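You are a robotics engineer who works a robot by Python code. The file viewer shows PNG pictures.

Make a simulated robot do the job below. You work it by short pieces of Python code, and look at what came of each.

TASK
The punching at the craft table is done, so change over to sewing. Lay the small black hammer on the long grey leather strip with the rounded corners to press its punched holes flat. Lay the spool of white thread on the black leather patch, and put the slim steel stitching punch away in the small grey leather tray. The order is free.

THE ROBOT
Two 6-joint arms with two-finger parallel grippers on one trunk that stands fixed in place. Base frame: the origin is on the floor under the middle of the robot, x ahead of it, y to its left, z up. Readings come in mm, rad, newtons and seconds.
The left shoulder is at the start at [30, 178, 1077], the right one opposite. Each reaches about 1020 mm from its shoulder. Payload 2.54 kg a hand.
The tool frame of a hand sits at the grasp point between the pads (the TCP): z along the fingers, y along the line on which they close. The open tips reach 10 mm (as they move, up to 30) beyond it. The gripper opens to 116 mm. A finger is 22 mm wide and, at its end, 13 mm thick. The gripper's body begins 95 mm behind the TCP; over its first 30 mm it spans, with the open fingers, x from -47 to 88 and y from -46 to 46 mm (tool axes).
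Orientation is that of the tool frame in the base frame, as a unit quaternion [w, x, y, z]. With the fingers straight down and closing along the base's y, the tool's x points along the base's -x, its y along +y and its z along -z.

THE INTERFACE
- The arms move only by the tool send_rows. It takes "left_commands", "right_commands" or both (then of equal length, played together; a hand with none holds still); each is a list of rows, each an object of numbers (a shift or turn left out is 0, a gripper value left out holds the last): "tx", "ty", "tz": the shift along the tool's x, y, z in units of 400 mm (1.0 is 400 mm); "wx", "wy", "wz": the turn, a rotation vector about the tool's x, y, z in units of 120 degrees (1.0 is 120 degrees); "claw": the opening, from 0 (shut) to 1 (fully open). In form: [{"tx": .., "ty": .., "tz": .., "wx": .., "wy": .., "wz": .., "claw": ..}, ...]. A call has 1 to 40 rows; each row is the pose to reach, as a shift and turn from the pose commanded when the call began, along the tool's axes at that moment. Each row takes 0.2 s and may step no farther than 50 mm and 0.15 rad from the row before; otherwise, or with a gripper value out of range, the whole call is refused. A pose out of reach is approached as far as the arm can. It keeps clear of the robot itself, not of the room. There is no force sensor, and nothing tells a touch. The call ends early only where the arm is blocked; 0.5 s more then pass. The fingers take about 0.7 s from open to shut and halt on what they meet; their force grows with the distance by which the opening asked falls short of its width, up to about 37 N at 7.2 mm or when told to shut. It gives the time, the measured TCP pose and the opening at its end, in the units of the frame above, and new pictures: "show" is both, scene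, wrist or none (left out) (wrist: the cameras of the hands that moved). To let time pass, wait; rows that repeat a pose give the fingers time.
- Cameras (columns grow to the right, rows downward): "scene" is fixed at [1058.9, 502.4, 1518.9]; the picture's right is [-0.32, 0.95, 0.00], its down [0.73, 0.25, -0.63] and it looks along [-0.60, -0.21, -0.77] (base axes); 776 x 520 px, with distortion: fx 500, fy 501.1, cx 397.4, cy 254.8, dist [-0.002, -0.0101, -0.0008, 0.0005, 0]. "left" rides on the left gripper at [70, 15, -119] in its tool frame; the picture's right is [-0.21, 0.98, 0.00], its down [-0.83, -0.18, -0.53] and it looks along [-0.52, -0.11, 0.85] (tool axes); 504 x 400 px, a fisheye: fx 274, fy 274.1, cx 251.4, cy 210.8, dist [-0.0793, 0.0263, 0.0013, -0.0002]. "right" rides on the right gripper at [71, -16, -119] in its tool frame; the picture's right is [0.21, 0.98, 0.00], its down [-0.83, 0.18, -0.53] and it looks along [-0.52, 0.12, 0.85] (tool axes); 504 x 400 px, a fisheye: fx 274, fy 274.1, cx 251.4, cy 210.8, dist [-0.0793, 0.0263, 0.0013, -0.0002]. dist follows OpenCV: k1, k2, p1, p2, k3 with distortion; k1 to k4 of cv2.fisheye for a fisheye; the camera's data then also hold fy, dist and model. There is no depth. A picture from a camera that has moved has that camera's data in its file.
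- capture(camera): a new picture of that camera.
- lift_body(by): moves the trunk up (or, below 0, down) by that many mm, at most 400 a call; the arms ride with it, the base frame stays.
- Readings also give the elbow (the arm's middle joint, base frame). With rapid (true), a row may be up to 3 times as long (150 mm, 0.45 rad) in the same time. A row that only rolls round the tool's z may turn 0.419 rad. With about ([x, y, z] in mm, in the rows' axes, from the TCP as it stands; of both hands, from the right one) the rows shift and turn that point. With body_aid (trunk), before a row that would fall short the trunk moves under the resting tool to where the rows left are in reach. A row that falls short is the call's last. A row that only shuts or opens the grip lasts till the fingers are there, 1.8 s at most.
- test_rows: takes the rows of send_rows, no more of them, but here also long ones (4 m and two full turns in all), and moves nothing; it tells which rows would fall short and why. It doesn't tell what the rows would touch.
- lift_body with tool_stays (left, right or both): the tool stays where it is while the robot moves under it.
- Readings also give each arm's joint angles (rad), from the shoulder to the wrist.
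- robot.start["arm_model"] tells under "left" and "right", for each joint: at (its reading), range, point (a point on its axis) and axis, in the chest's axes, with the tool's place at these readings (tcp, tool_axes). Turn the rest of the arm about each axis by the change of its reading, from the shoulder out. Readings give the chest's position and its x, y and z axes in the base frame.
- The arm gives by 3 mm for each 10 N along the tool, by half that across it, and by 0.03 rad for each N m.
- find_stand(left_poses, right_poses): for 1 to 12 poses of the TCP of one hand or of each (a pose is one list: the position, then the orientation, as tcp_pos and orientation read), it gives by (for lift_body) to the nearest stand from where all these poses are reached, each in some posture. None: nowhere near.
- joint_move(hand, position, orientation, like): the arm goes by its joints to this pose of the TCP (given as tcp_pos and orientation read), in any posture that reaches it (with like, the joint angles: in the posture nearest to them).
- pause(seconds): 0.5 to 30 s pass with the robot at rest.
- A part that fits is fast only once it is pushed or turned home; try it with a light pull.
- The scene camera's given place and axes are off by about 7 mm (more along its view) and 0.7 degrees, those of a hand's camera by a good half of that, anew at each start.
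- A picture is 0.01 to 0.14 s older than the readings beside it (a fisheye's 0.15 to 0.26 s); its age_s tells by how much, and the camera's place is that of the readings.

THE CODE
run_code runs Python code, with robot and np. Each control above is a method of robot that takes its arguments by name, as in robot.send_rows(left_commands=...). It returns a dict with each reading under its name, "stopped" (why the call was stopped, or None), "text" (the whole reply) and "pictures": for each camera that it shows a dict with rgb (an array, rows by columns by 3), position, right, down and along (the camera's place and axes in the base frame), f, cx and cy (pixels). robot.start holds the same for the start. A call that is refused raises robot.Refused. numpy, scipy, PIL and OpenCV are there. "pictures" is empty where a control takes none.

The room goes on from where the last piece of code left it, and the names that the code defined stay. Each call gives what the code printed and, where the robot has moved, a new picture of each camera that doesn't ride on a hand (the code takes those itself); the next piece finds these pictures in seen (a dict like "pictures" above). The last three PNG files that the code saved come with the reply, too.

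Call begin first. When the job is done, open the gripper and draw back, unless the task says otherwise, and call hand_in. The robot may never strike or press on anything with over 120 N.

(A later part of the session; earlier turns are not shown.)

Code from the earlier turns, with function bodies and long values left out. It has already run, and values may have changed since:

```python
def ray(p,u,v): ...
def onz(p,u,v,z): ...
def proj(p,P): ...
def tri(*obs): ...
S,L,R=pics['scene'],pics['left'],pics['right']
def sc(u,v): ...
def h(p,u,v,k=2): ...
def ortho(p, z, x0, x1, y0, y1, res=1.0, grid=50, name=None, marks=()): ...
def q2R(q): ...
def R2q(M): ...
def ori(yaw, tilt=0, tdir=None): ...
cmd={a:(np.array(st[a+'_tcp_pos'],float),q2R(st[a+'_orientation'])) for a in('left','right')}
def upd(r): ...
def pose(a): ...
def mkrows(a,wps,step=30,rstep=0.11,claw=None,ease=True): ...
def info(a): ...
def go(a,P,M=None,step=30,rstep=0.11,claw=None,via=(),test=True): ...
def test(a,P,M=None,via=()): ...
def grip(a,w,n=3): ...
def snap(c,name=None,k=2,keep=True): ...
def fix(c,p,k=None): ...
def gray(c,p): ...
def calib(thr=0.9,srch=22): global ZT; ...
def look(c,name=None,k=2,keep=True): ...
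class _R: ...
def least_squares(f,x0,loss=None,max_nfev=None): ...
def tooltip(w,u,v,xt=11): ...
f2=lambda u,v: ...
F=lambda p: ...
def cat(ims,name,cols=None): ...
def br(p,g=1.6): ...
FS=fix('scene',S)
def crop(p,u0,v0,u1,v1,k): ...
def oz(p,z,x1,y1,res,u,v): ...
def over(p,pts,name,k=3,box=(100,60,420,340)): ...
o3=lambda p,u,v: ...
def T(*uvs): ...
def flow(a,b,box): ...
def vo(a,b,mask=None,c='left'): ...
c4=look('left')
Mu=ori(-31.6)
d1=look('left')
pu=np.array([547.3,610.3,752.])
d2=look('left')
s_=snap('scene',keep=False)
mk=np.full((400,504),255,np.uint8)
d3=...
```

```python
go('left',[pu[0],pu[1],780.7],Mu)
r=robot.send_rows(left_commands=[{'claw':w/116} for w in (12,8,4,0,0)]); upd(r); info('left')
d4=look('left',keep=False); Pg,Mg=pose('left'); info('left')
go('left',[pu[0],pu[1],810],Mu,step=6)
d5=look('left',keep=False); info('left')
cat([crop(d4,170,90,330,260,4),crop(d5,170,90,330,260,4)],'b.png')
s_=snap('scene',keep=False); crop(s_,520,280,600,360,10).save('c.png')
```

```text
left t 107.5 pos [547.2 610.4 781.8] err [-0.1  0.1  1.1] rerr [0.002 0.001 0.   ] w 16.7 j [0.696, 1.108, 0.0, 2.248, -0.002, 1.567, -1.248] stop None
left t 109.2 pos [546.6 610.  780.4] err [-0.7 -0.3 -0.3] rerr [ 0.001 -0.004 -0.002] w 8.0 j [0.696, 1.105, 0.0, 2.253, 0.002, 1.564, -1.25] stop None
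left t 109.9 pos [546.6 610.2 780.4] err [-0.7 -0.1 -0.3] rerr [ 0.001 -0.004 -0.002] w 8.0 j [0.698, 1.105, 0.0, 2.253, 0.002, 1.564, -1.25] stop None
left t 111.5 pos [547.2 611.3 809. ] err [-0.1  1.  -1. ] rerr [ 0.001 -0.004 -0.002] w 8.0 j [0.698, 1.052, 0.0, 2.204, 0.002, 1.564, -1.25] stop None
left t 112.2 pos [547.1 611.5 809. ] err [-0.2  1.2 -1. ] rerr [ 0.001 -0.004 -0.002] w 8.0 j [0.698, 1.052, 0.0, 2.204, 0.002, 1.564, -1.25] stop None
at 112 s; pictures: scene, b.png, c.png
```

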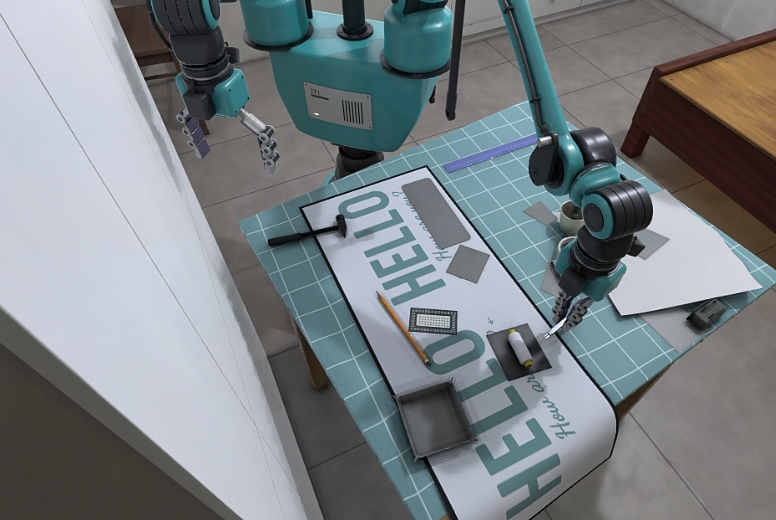

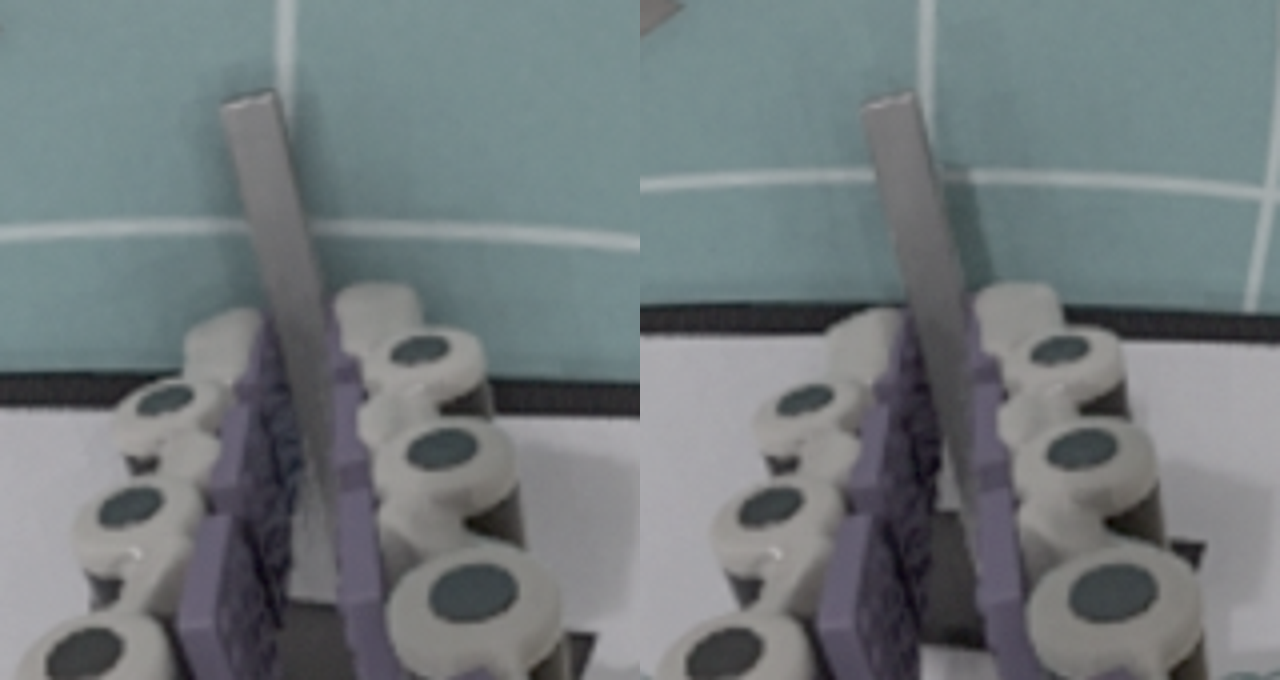

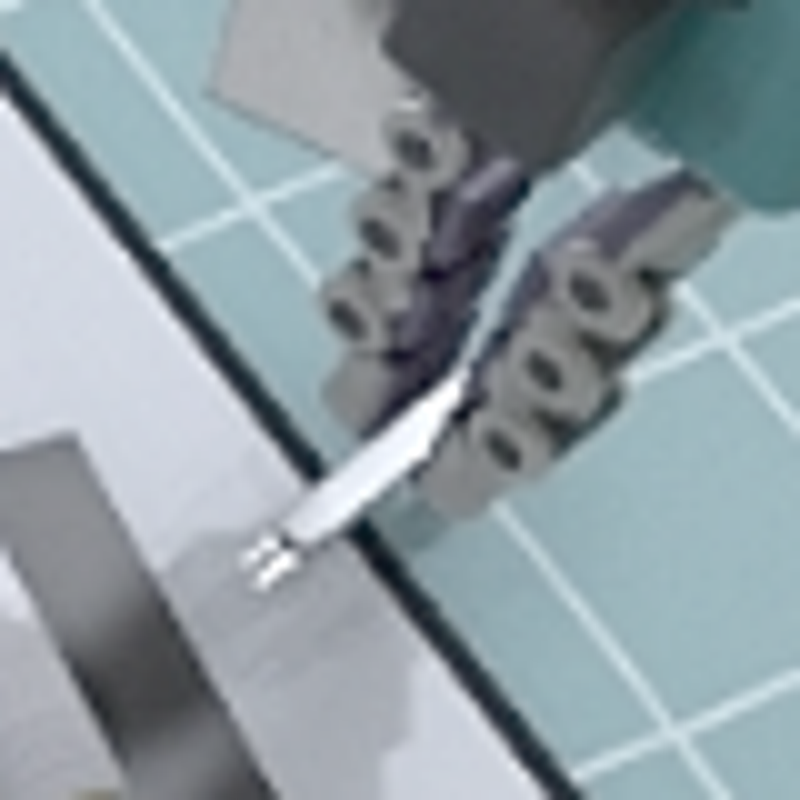

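```python
relp=np.array([-3.,0,28.3])
Mt=ori(-100,6,-10); tc=np.array([773.8,452,757.])
go('left',tc+[0,0,35]-Mt@relp,Mt,step=22,rstep=0.08,via=[([547,610,850],Mu),([755,460,850],Mt)])
e1=look('left'); info('left')
P,M=pose('left')
over(F(e1),[tc,P+M@[42.5,0,24],P+M@[-49,0,26]],'b.png')
s_=snap('scene',keep=False); crop(s_,370,350,510,490,6).save('c.png')
s0=dict(FS); s0['rgb']=seen['scene']['rgb']
cat([ortho(br(s0),756,690,850,370,530,0.3,20,marks=[tc]),ortho(br(F(e1)),756,690,850,370,530,0.3,20,marks=[tc]),ortho(br(s0),774,690,850,370,530,0.3,20,marks=[tc]),ortho(br(F(e1)),774,690,850,370,530,0.3,20,marks=[tc])],'t.png',2)
```

```text
left t 116.7 pos [771.9 455.1 819.7] err [ 0.5 -0.4 -0.4] rerr [ 0.    -0.003 -0.003] w 8.0 j [0.375, 1.374, 0.0, 1.812, 0.056, 1.473, -2.126] stop None
left t 117.4 pos [772.  455.4 819.5] err [ 0.6 -0.1 -0.6] rerr [ 0.    -0.003 -0.003] w 8.0 j [0.375, 1.374, 0.0, 1.812, 0.056, 1.473, -2.126] stop None
at 117 s; pictures: scene, b.png, c.png, t.png
```

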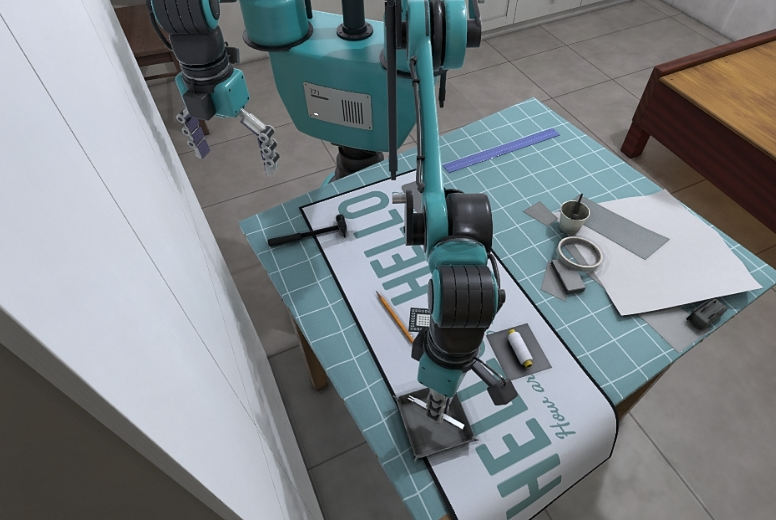

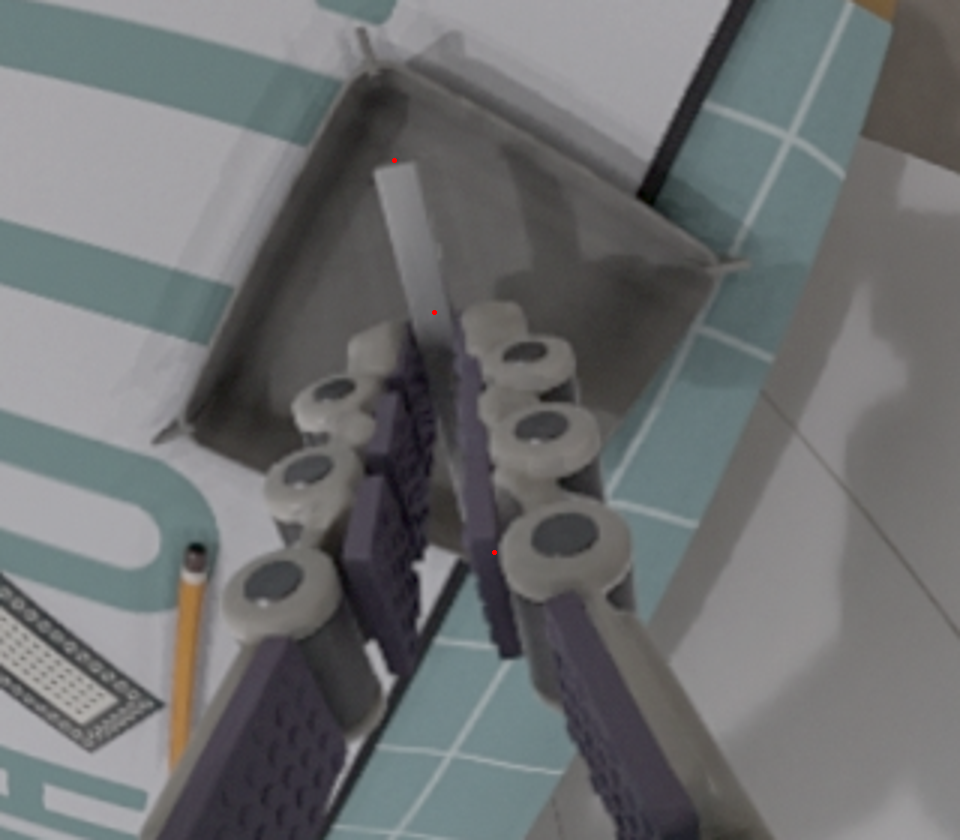

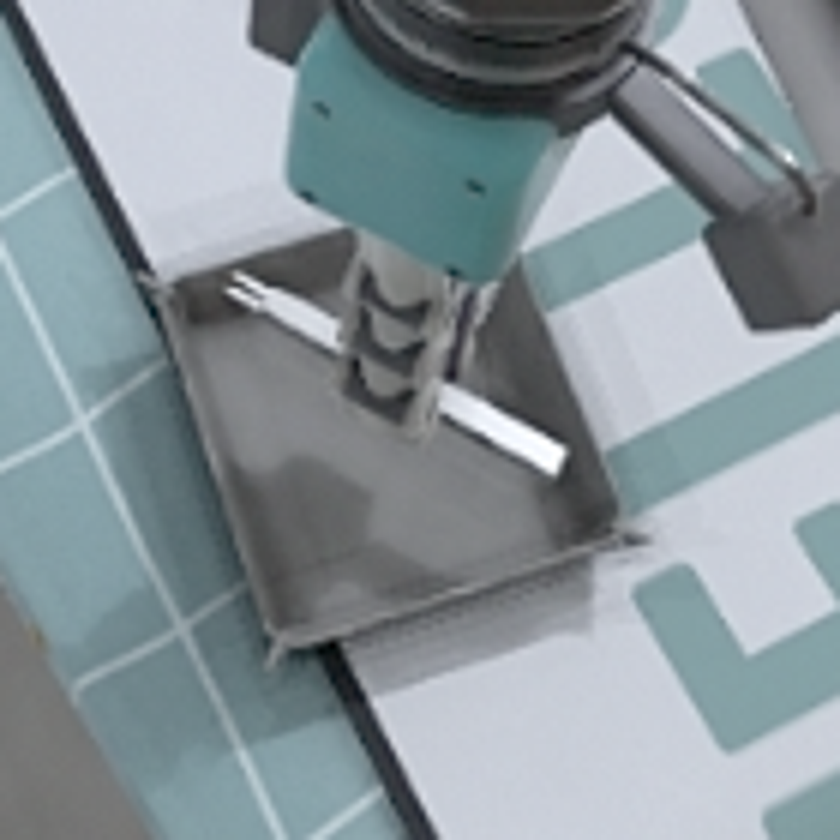

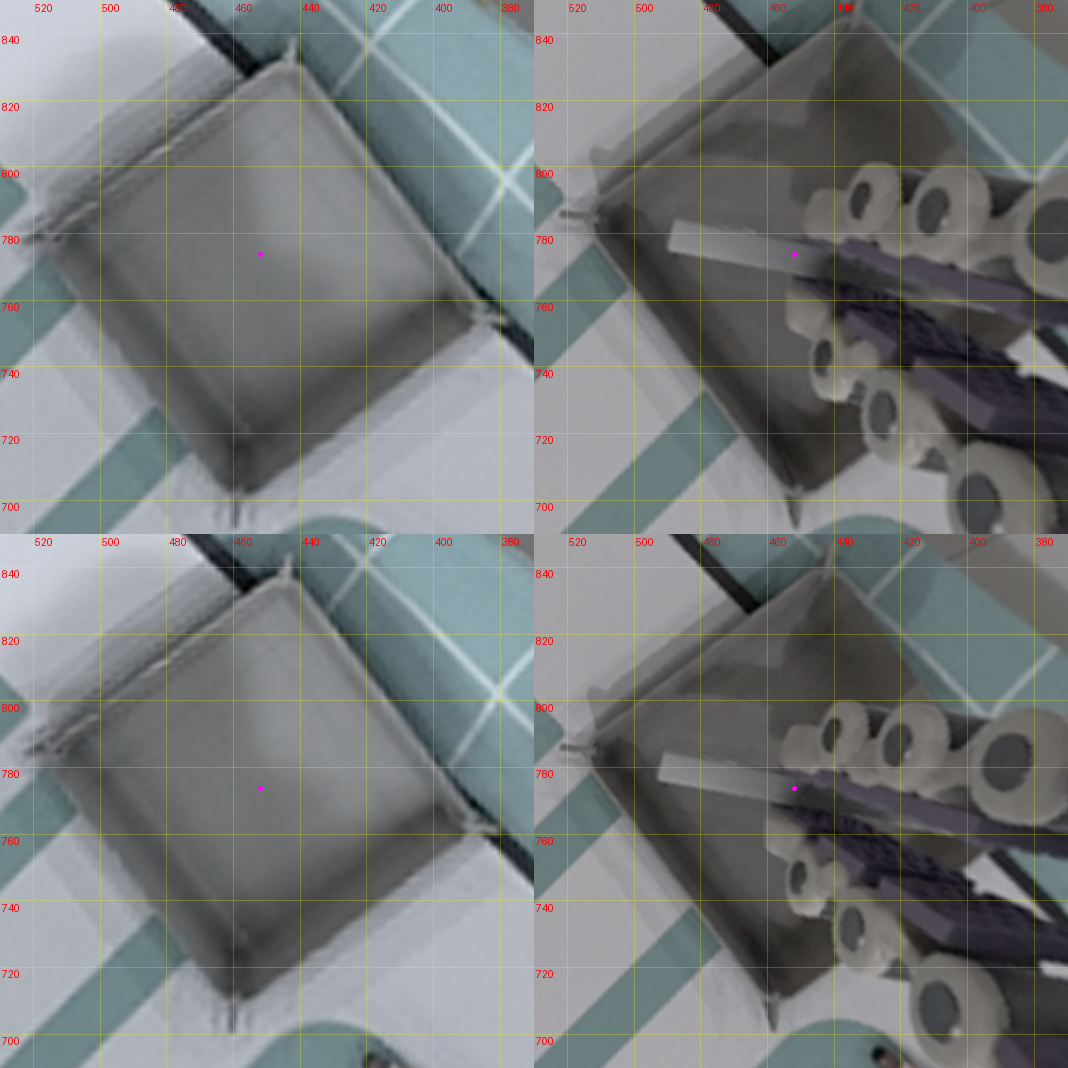

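```python
tc=np.array([773.6,452,757.]); relp=np.array([-3.6,0,28.3])
go('left',tc+[0,0,6]-Mt@relp,Mt,step=6)
e2=look('left',keep=False); info('left')
mk=np.full((400,504),255,np.uint8); mk[:,130:370]=0; mk[200:]=0
for dz in (3.5,2,0.5):
    go('left',tc+[0,0,dz]-Mt@relp,Mt); e3=look('left',keep=False); info('left'); print(dz-6,vo(e2,e3,mk),'punch',flow(e2,e3,(222,108,244,132)))
over(F(e3),[tc],'b.png')
s_=snap('scene',keep=False); crop(s_,380,365,500,475,7).save('c.png')
```

```text
left t 119.1 pos [770.6 455.8 791.2] err [-0.7 -0.3  0.1] rerr [ 0.    -0.003 -0.003] w 8.0 j [0.375, 1.428, 0.0, 1.841, 0.056, 1.473, -2.128] stop None
left t 119.8 pos [770.7 455.7 791.2] err [-0.6 -0.4  0.1] rerr [ 0.    -0.003 -0.003] w 8.0 j [0.375, 1.429, 0.0, 1.841, 0.056, 1.473, -2.128] stop None
left t 120.4 pos [771.3 456.3 789.3] err [-0.   0.2  0.7] rerr [ 0.    -0.003 -0.003] w 8.0 j [0.377, 1.433, 0.0, 1.843, 0.056, 1.473, -2.128] stop None
left t 121.1 pos [771.1 456.3 789.5] err [-0.2  0.2  0.9] rerr [ 0.    -0.003 -0.003] w 8.0 j [0.377, 1.433, 0.0, 1.843, 0.056, 1.473, -2.128] stop None
-2.5 (array([-0.5 ,  0.75, -2.35,  1.45, -1.61, -1.14]), 34, 0.26) punch [ 0.02 -0.05  1.  ]
left t 121.9 pos [771.2 456.9 787.7] err [-0.1  0.8  0.6] rerr [ 0.    -0.003 -0.003] w 8.0 j [0.377, 1.435, 0.0, 1.847, 0.056, 1.473, -2.128] stop None
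left t 122.6 pos [771.3 456.7 787.4] err [-0.   0.6  0.3] rerr [ 0.    -0.003 -0.003] w 8.0 j [0.377, 1.436, 0.0, 1.845, 0.056, 1.473, -2.128] stop None
-4 (array([ -0.77,   1.25,  -3.24, -11.41,  -4.68,  -0.86]), 34, 0.51) punch [ 0.   -0.04  1.  ]
left t 123.2 pos [770.7 455.7 787.2] err [-0.6 -0.4  1.6] rerr [ 0.002 -0.005 -0.003] w 8.0 j [0.377, 1.433, 0.0, 1.85, 0.056, 1.473, -2.128] stop None
left t 123.9 pos [770.7 455.7 786.9] err [-0.6 -0.4  1.3] rerr [ 0.002 -0.005 -0.003] w 8.0 j [0.377, 1.433, 0.0, 1.852, 0.054, 1.471, -2.129] stop None
-5.5 (array([-1.12,  1.15, -4.34, -4.4 , -3.65, -0.86]), 34, 0.27) punch [ 0.01 -0.03  1.  ]
at 124 s; pictures: scene, b.png, c.png
```

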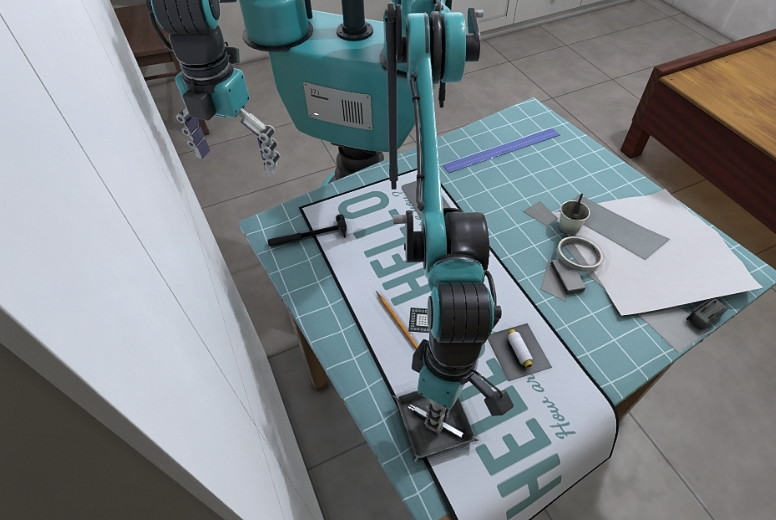

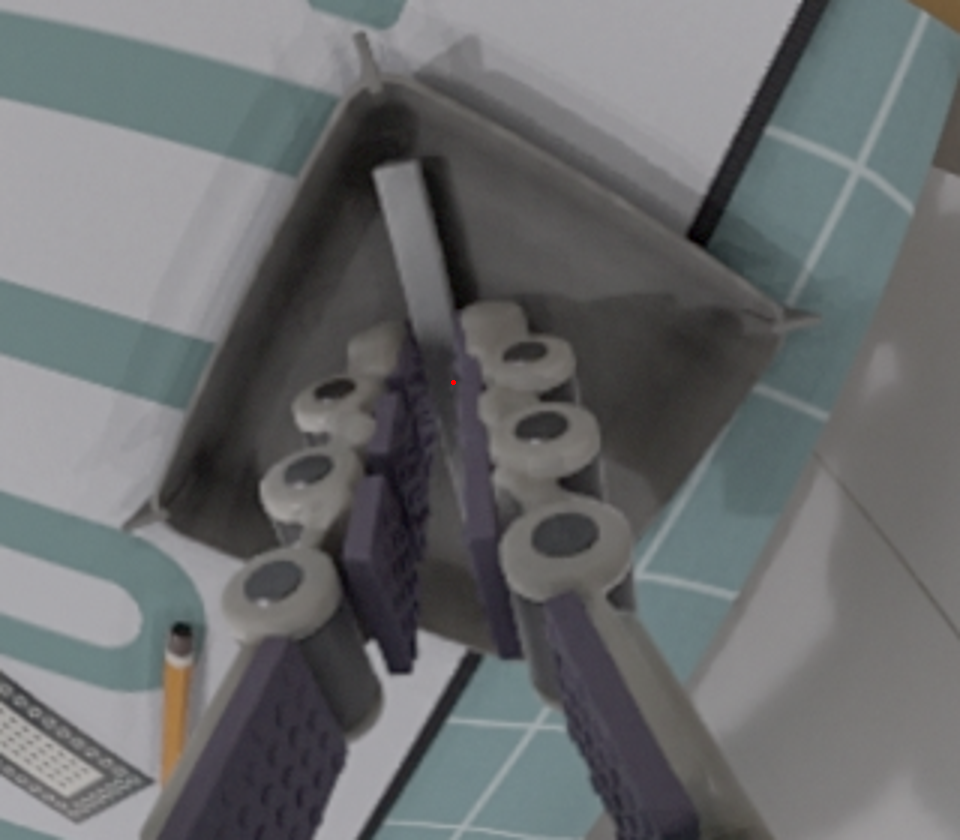

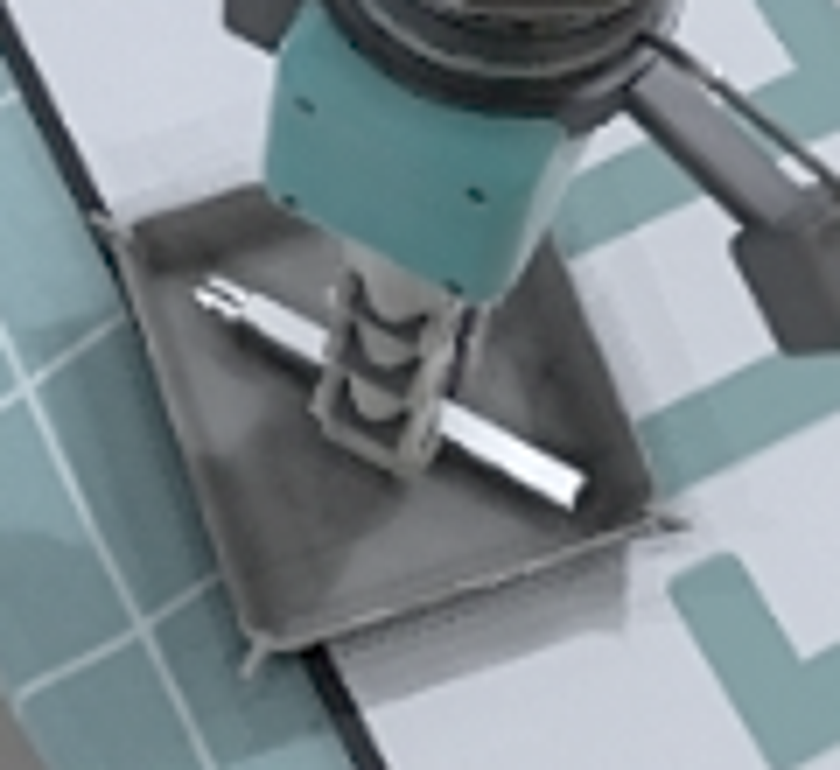

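```python
go('left',tc+[0,0,2.3]-Mt@relp,Mt)
go('left',tc+[0,0,3.3]-Mt@relp,Mt,claw=12/116); upd(robot.pause(seconds=.6))
go('left',tc+[0,0,5.0]-Mt@relp,Mt,claw=18/116); upd(robot.pause(seconds=.6))
e4=look('left',keep=False)
go('left',cmd['left'][0]-60*Mt[:,2],None,step=10)
e5=look('left',keep=False)
cat([crop(e4,100,60,420,300,2),crop(e5,100,60,420,300,2)],'b.png')
s_=snap('scene',keep=False); crop(s_,380,365,500,475,7).save('c.png')
```

```text
left t 124.2 pos [771.1 455.7 787.3] err [-0.2 -0.4 -0.1] rerr [ 0.    -0.003 -0.003] w 8.0 j [0.377, 1.435, 0.0, 1.848, 0.054, 1.473, -2.128] stop None
left t 125.2 pos [771.2 456.9 787.5] err [-0.1  0.8 -0.9] rerr [ 0.    -0.003 -0.003] w 11.9 j [0.377, 1.436, 0.0, 1.843, 0.056, 1.475, -2.128] stop None
left t 126.5 pos [772.3 457.2 790.9] err [1.  1.1 0.8] rerr [-0.001 -0.002 -0.003] w 17.7 j [0.377, 1.44, 0.0, 1.833, 0.056, 1.477, -2.128] stop None
left t 129.8 pos [763.7 455.5 850.2] err [-1.4 -1.6  0.4] rerr [-0.001 -0.002 -0.003] w 17.7 j [0.379, 1.297, 0.0, 1.799, 0.056, 1.475, -2.129] stop None
at 131 s; pictures: scene, b.png, c.png
```

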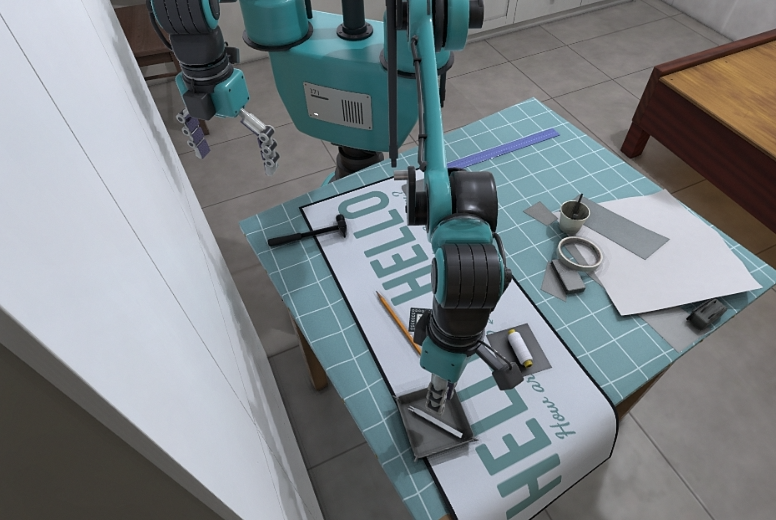

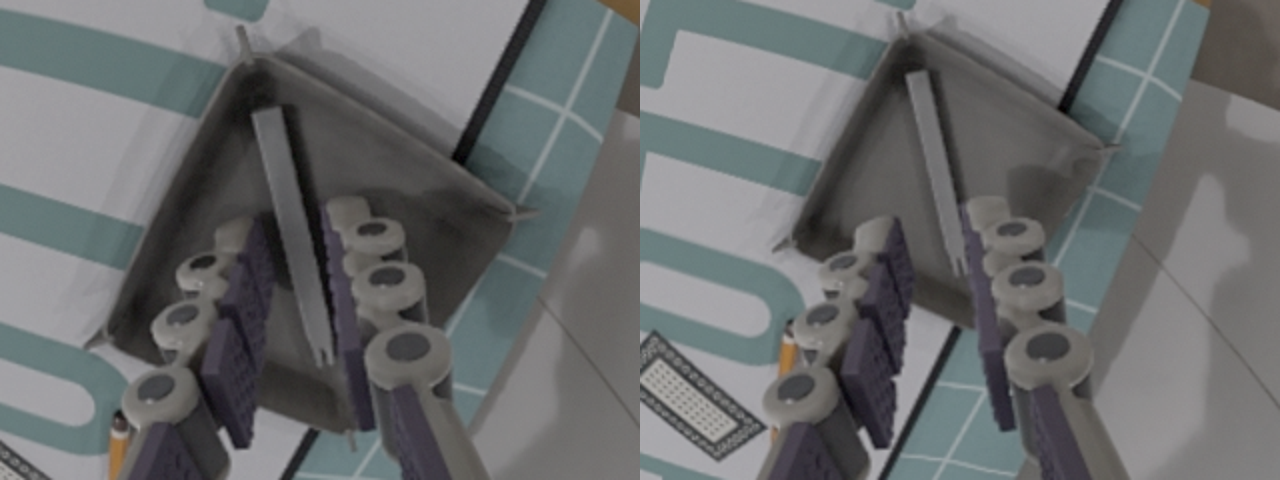

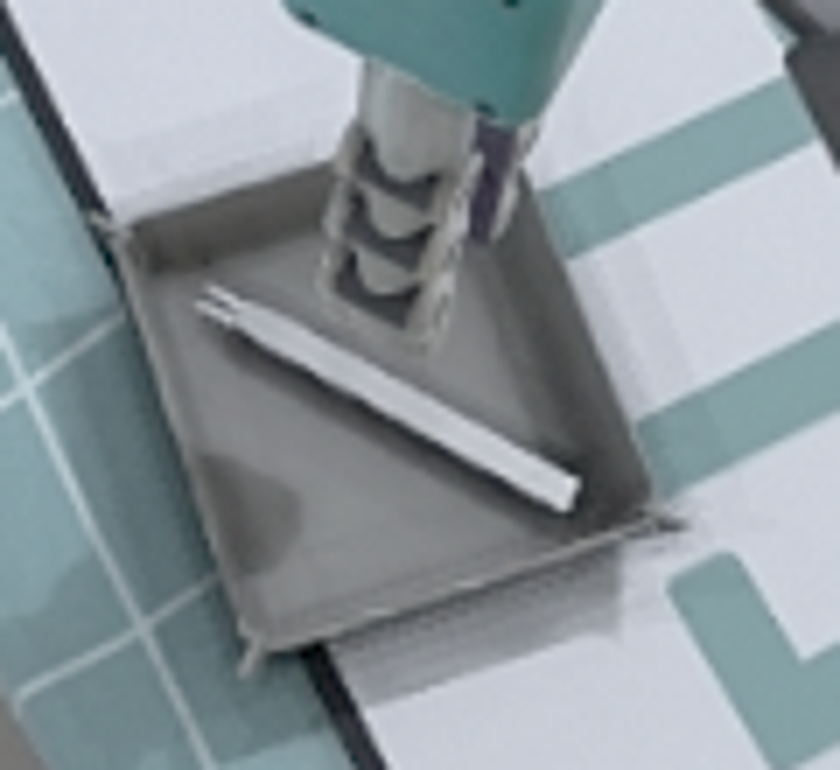

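```python
go('left',[370,400,880],ori(-100),via=[([700,455,910],Mt)],claw=1)
g1=look('left','b.png')
ortho(br(F(g1)),753,220,460,200,460,0.25,20,name='t.png')
go('left',[280,640,1040],ori(0),via=[([370,450,990],ori(-80))])
```

```text
left t 134.5 pos [368.4 401.6 880.2] err [-1.6  1.6  0.2] rerr [ 0.001 -0.007 -0.004] w 115.7 j [0.583, 0.375, 0.0, 2.59, 0.003, 1.56, -2.332] stop None
left t 139.6 pos [ 277.2  640.1 1039.2] err [-2.8  0.1 -0.8] rerr [0.002 0.002 0.002] w 115.7 j [1.08, 0.34, 0.0, 1.955, -0.002, 1.567, -1.079] stop None
at 140 s; pictures: scene, b.png, t.png
```

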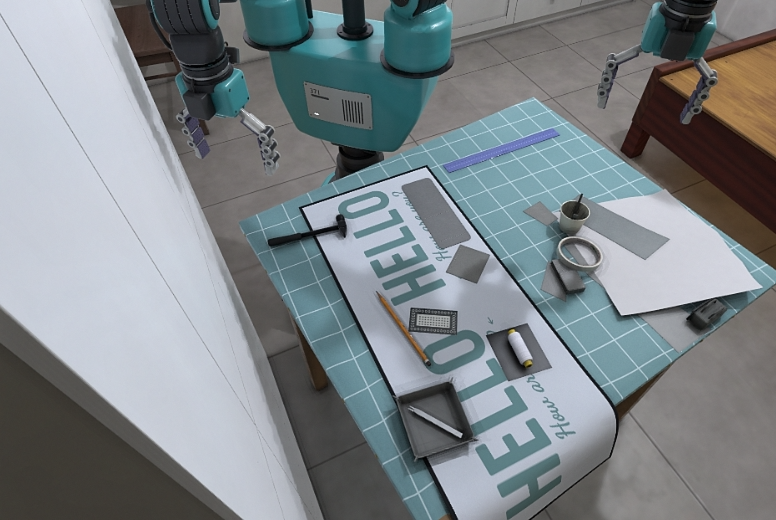

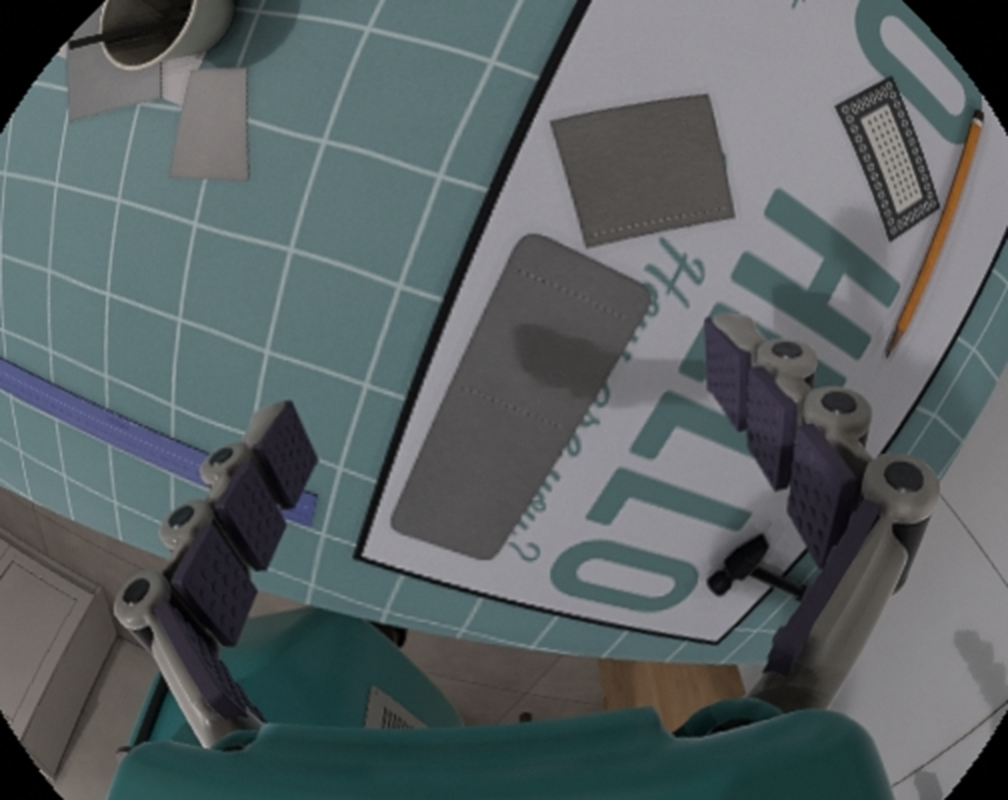

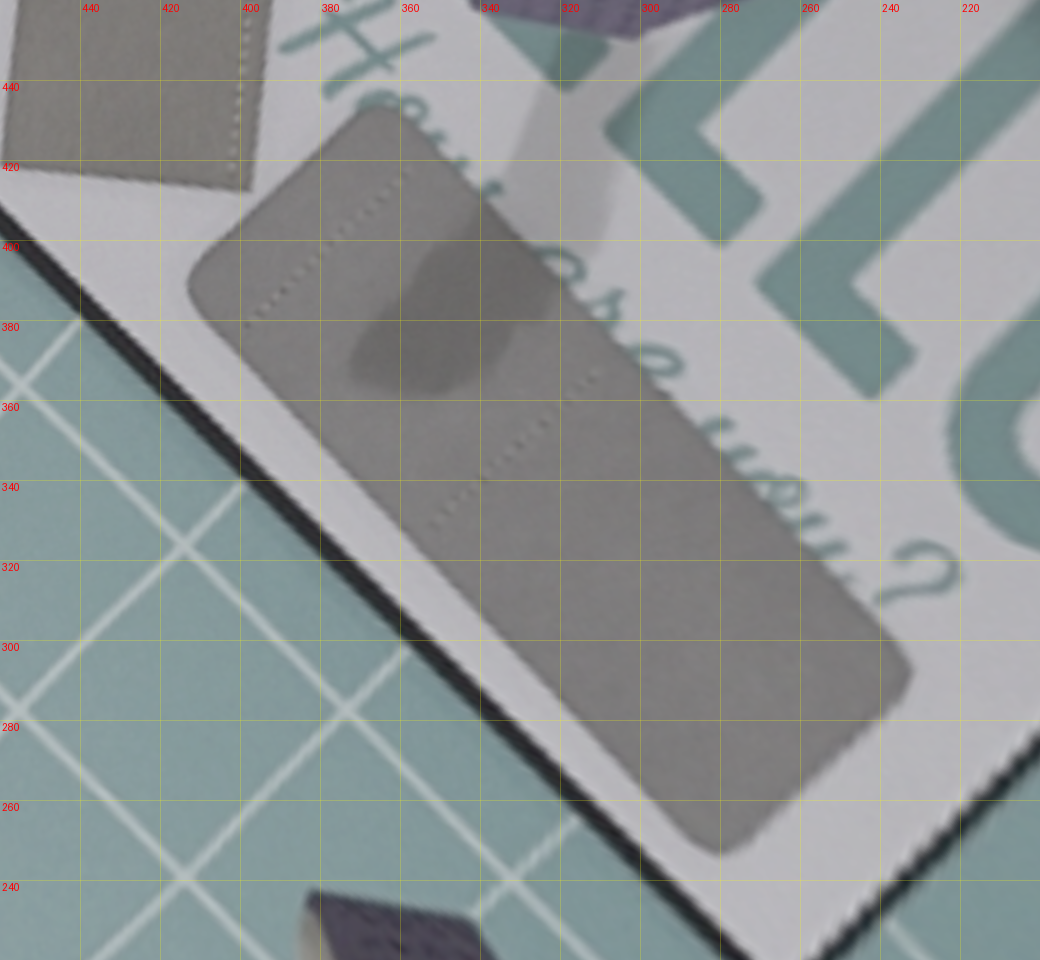

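```python
FR=lambda p:fix('right',p)
go('right',[450,130,900],ori(0),via=[([490,100,985],ori(0))]); h1=look('right')
go('right',[420,110,870],ori(60)); h2=look('right')
go('right',[480,115,870],ori(127)); h3=look('right','b.png')
calib(0.9,8)
FS=fix('scene',S)
cat([ortho(br(p,2),760,400,570,20,200,0.33,20) for p in (FS,FR(h1),FR(h2),FR(h3))],'t.png',2)
```

```text
right t 142.6 pos [450.6 126.9 901.8] err [ 0.6 -3.1  1.8] rerr [-0.002  0.002 -0.002] w 116.1 j [-0.627, 0.552, 0.0, 2.349, 0.0, 1.571, 0.627] stop None
right t 146.1 pos [421.2 108.8 871.6] err [ 1.2 -1.2  1.6] rerr [-0.002 -0.001  0.   ] w 116.1 j [-0.632, 0.546, 0.0, 2.492, 0.0, 1.567, -0.419] stop None
right t 149.8 pos [480.9 114.3 872.2] err [ 0.9 -0.7  2.2] rerr [-0.004  0.002  0.003] w 116.1 j [-0.574, 0.648, 0.0, 2.396, -0.002, 1.571, -1.646] stop None
n [170, 128, 98, 112, 100, 58, 38, 50, 75, 79, 118, 60, 90, 62, 29, 16, 16, 32, 33, 40, 63, 54, 60, 92, 72, 71, 75] med res px 0.13888195574212148 ZT 751.784367518594 +- 0.4716406586833471
{'scene': array([-5.2,  1.4,  1.4, -4.4, -8. , -2.9]), 'left': array([ 3.1,  1.3,  0.4,  7.8, -5.1, -2.9]), 'right': array([ 2. ,  0.4, -1.3,  7.6,  0.8, -5.3])}
[1.1 1.1 0.8 1.5 1.6 1.4 0.2 0.3 0.4 0.4 0.5 0.5 0.3 0.4 0.5 0.9 0.9 0.8]
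[[-0.   0.   0.  -0.  -0.1 -0. ]
 [ 0.1  0.5 -0.2 -0.5 -0.9 -1. ]
 [ 0.4 -0.5  0.4  0.8 -0.7 -1.1]
 [-0.1  0.6 -0.5 -0.8  0.3 -1.7]
 [-0.4  0.2  0.8  1.3  0.8 -0.8]
 [ 0.7  0.2 -0.6 -0.9 -0.2  0.1]
 [-0.7  0.2 -0.2 -0.3 -0.2  0.6]
 [ 0.6 -0.1 -0.   0.3  1.8  0.7]
 [-0.5 -0.3 -0.7  0.2 -0.4  2.3]
 [ 0.4  0.  -1.1  1.  -0.9  0.3]
 [-0.1 -0.3  0.6  2.4  0.1 -0.8]
 [-0.1 -0.5 -0.7  1.7 -0.2  1.5]
 [ 0.2 -0.3  0.7 -0.8  0.4 -2.3]
 [ 0.3  0.7  0.3  0.4  0.  -0.3]
 [-0.  -0.2 -0.1 -1.2 -1.   0.6]
 [ 0.3 -0.   0.3 -1.5  0.3  0.6]
 [ 0.2  0.1  0.3 -1.6 -0.   0.6]
 [ 0.2 -0.   0.1 -1.1  0.2  0.6]
 [-0.  -0.4 -0.  -0.4  0.5  0.9]
 [ 0.   0.1 -0.2 -0.1  0.  -0. ]
 [ 0.   0.   0.7  1.6  1.  -0.1]
 [-0.   0.4 -0.1  1.1  1.2 -0.5]
 [-0.3 -0.8  0.1  0.9 -0.9 -0.3]
 [-0.6  0.   0.6 -1.3 -2.1 -1.1]
 [-0.2  0.3 -0.5 -0.5 -0.4  0.3]
 [ 0.4  0.2 -0.6  0.   0.5 -0.1]
 [-0.6 -0.   0.7 -0.   0.7  0.7]]
at 150 s; pictures: scene, b.png, t.png
```

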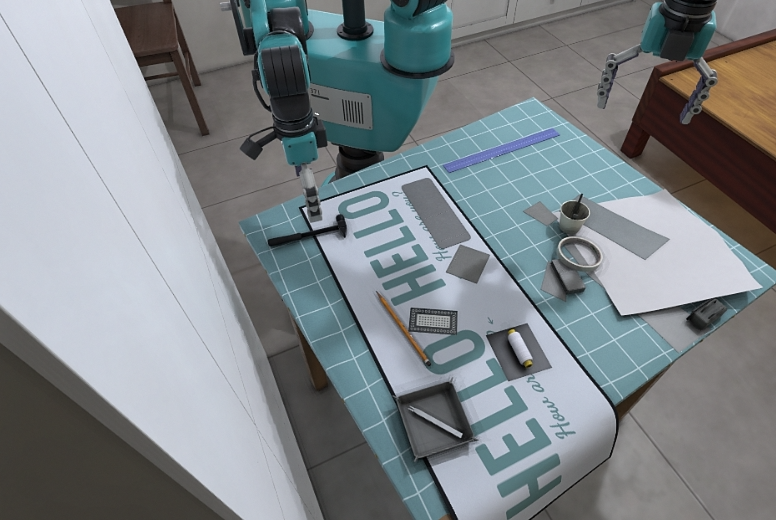

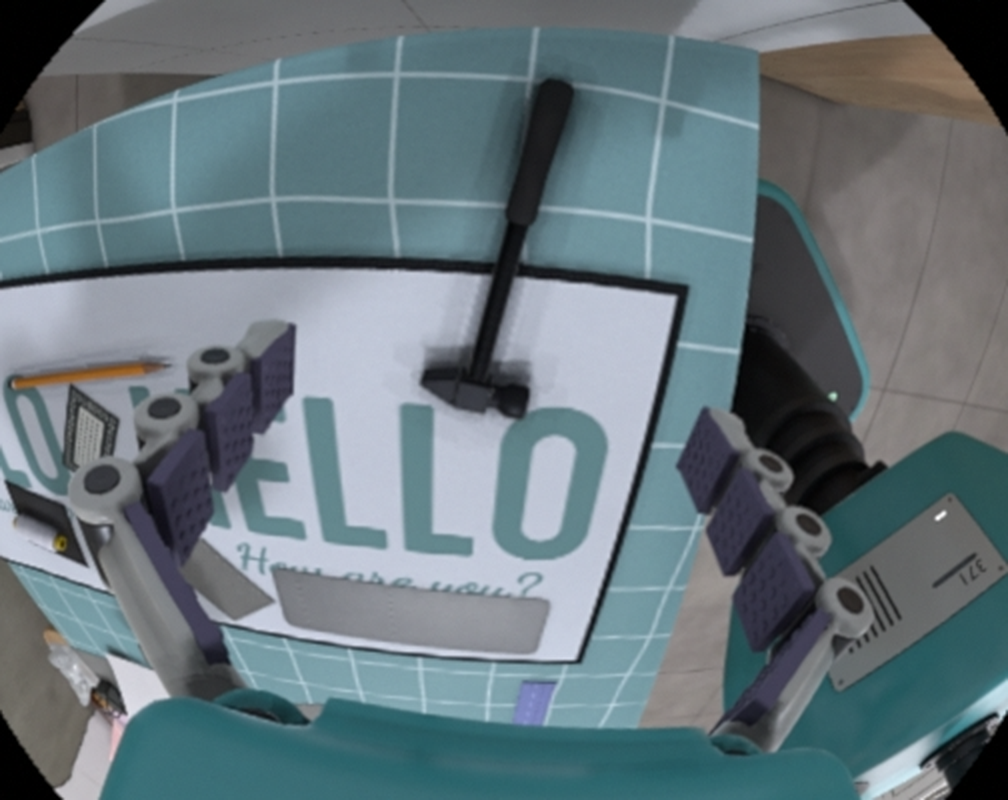

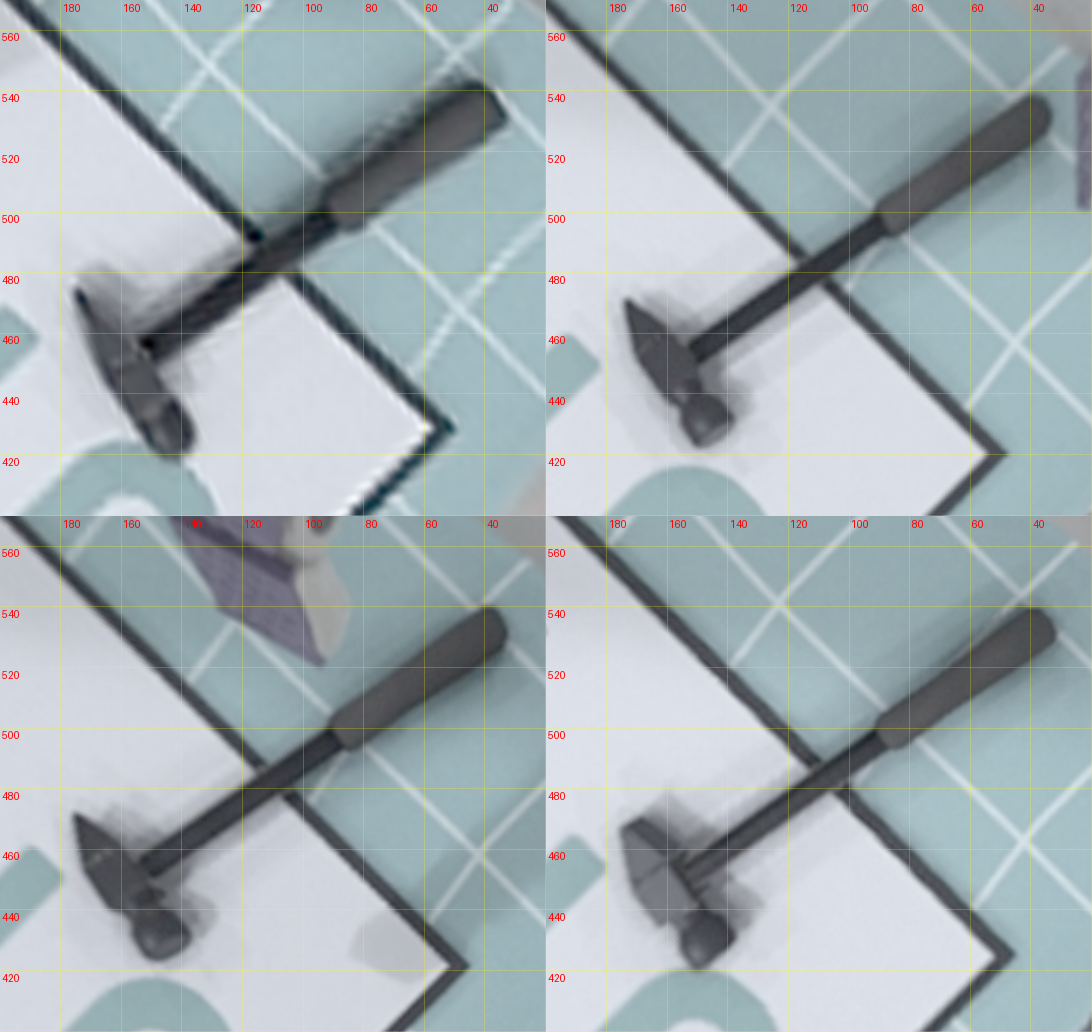

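```python
cmd['right']=(cmd['right'][0]+np.array([.8,-1.3,1.9]),cmd['right'][1])
Mh=ori(124.7); ax=np.array([np.cos(np.radians(124.7)),np.sin(np.radians(124.7)),0])
head=np.array([447.8,158.8,760.]); gp=head-43*ax; print(gp)
grip('right',24,4)
go('right',[gp[0],gp[1],752+30+20],Mh,step=15)
h4=look('right'); info('right')
over(FR(h4),[gp,head,head-150*ax],'b.png',box=(100,20,420,330))
ortho(br(FR(h4),2),760,400,570,20,200,0.2,20,name='t.png',marks=[gp,head])
```

```text
[472.27901951 123.44780624 760.        ]
right t 152.2 pos [480.9 113.9 872.2] err [0.1 0.2 0.3] rerr [ 0.002 -0.001  0.002] w 24.0 j [-0.572, 0.644, 0.0, 2.398, 0.002, 1.566, -1.648] stop None
right t 154.0 pos [472.5 123.8 802.4] err [0.2 0.4 0.4] rerr [ 0.001 -0.003  0.007] w 24.0 j [-0.597, 0.798, 0.0, 2.562, 0.0, 1.567, -1.587] stop None
right t 154.7 pos [472.5 124.1 802. ] err [0.2 0.7 0. ] rerr [-0.001 -0.002  0.007] w 24.0 j [-0.599, 0.799, 0.0, 2.562, 0.0, 1.567, -1.585] stop None
at 155 s; pictures: scene, b.png, t.png
```

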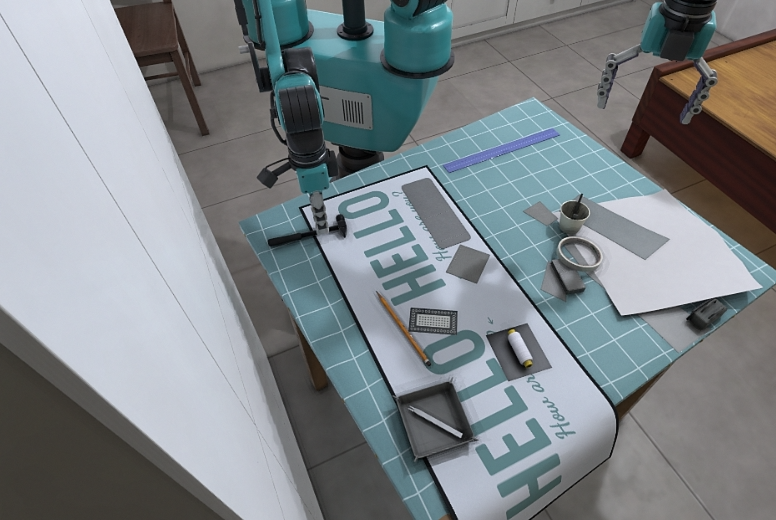

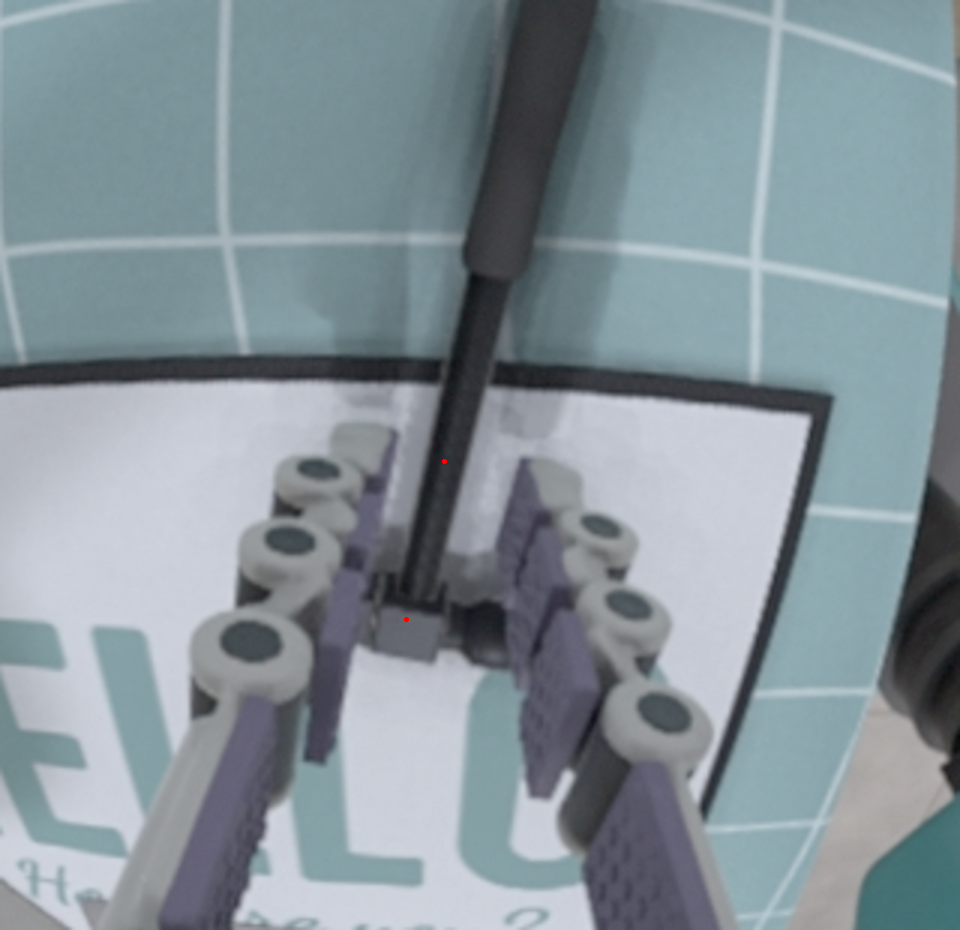

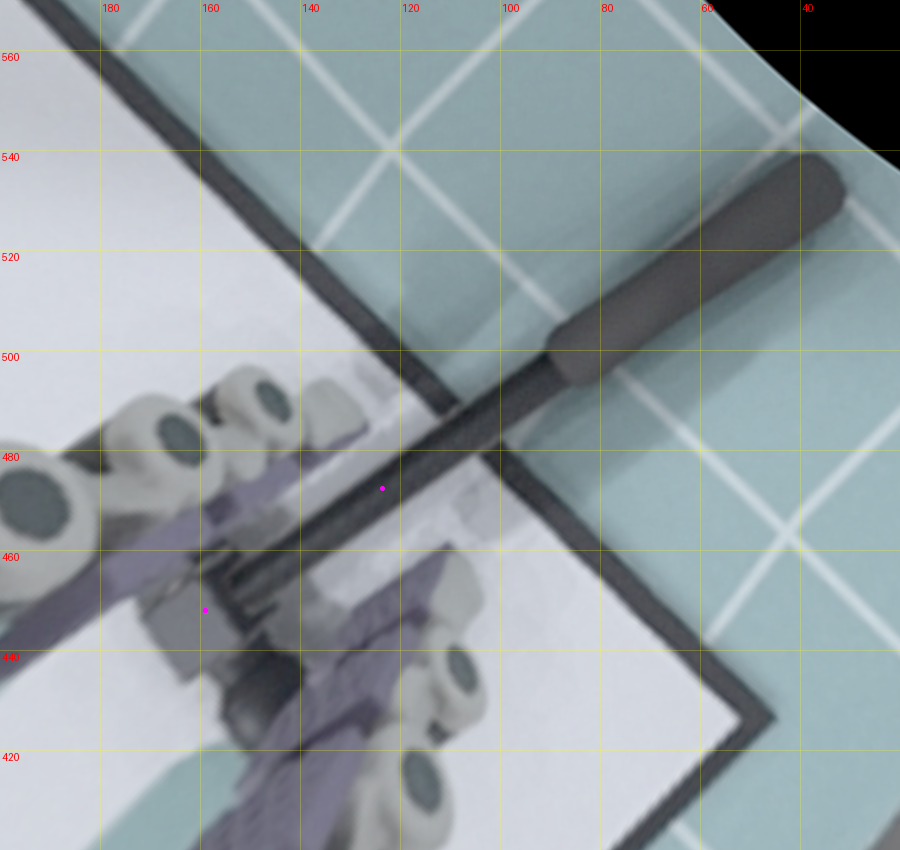

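```python
go('right',[gp[0],gp[1],784],Mh,step=6)
grip('right',14,2)
go('right',[gp[0],gp[1],782.3],Mh)
h5=look('right',keep=False); info('right')
r=robot.send_rows(right_commands=[{'claw':w/116} for w in (10,5,0,0)]); upd(r)
h6=look('right',keep=False); info('right'); Pg,Mg=pose('right')
go('right',[gp[0],gp[1],812],Mh,step=6)
h7=look('right',keep=False); info('right')
cat([crop(p,170,0,350,290,3) for p in(h5,h6,h7)],'b.png')
s_=snap('scene',keep=False); crop(s_,250,170,370,270,8).save('c.png')
```

```text
right t 156.0 pos [471.5 123.8 784.3] err [-0.8  0.4  0.3] rerr [ 0.001 -0.003  0.007] w 24.0 j [-0.597, 0.843, 0.0, 2.602, 0.0, 1.567, -1.587] stop None
right t 156.7 pos [471.4 124.2 784.6] err [-0.9  0.8  0.6] rerr [-0.001  0.003 -0.002] w 14.2 j [-0.599, 0.843, 0.0, 2.601, 0.0, 1.569, -1.576] stop None
right t 157.3 pos [471.6 124.1 783.9] err [-0.7  0.7  1.6] rerr [-0.001  0.003 -0.002] w 14.2 j [-0.599, 0.848, 0.0, 2.604, 0.0, 1.567, -1.576] stop None
right t 158.0 pos [471.5 124.1 783.9] err [-0.8  0.7  1.6] rerr [-0.001  0.003 -0.002] w 14.2 j [-0.599, 0.848, 0.0, 2.604, 0.0, 1.569, -1.576] stop None
right t 160.1 pos [471.6 124.  784. ] err [-0.7  0.6  1.7] rerr [-0.005  0.003 -0.002] w 10.1 j [-0.599, 0.85, 0.0, 2.602, -0.002, 1.571, -1.576] stop None
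right t 161.7 pos [471.4 123.6 810.7] err [-0.9  0.2 -1.3] rerr [-0.005  0.003 -0.002] w 10.1 j [-0.599, 0.778, 0.0, 2.543, 0.0, 1.571, -1.576] stop None
right t 162.4 pos [471.5 123.6 810.6] err [-0.8  0.2 -1.4] rerr [-0.005  0.003 -0.002] w 10.1 j [-0.599, 0.778, 0.0, 2.543, -0.002, 1.571, -1.576] stop None
at 162 s; pictures: scene, b.png, c.png
```

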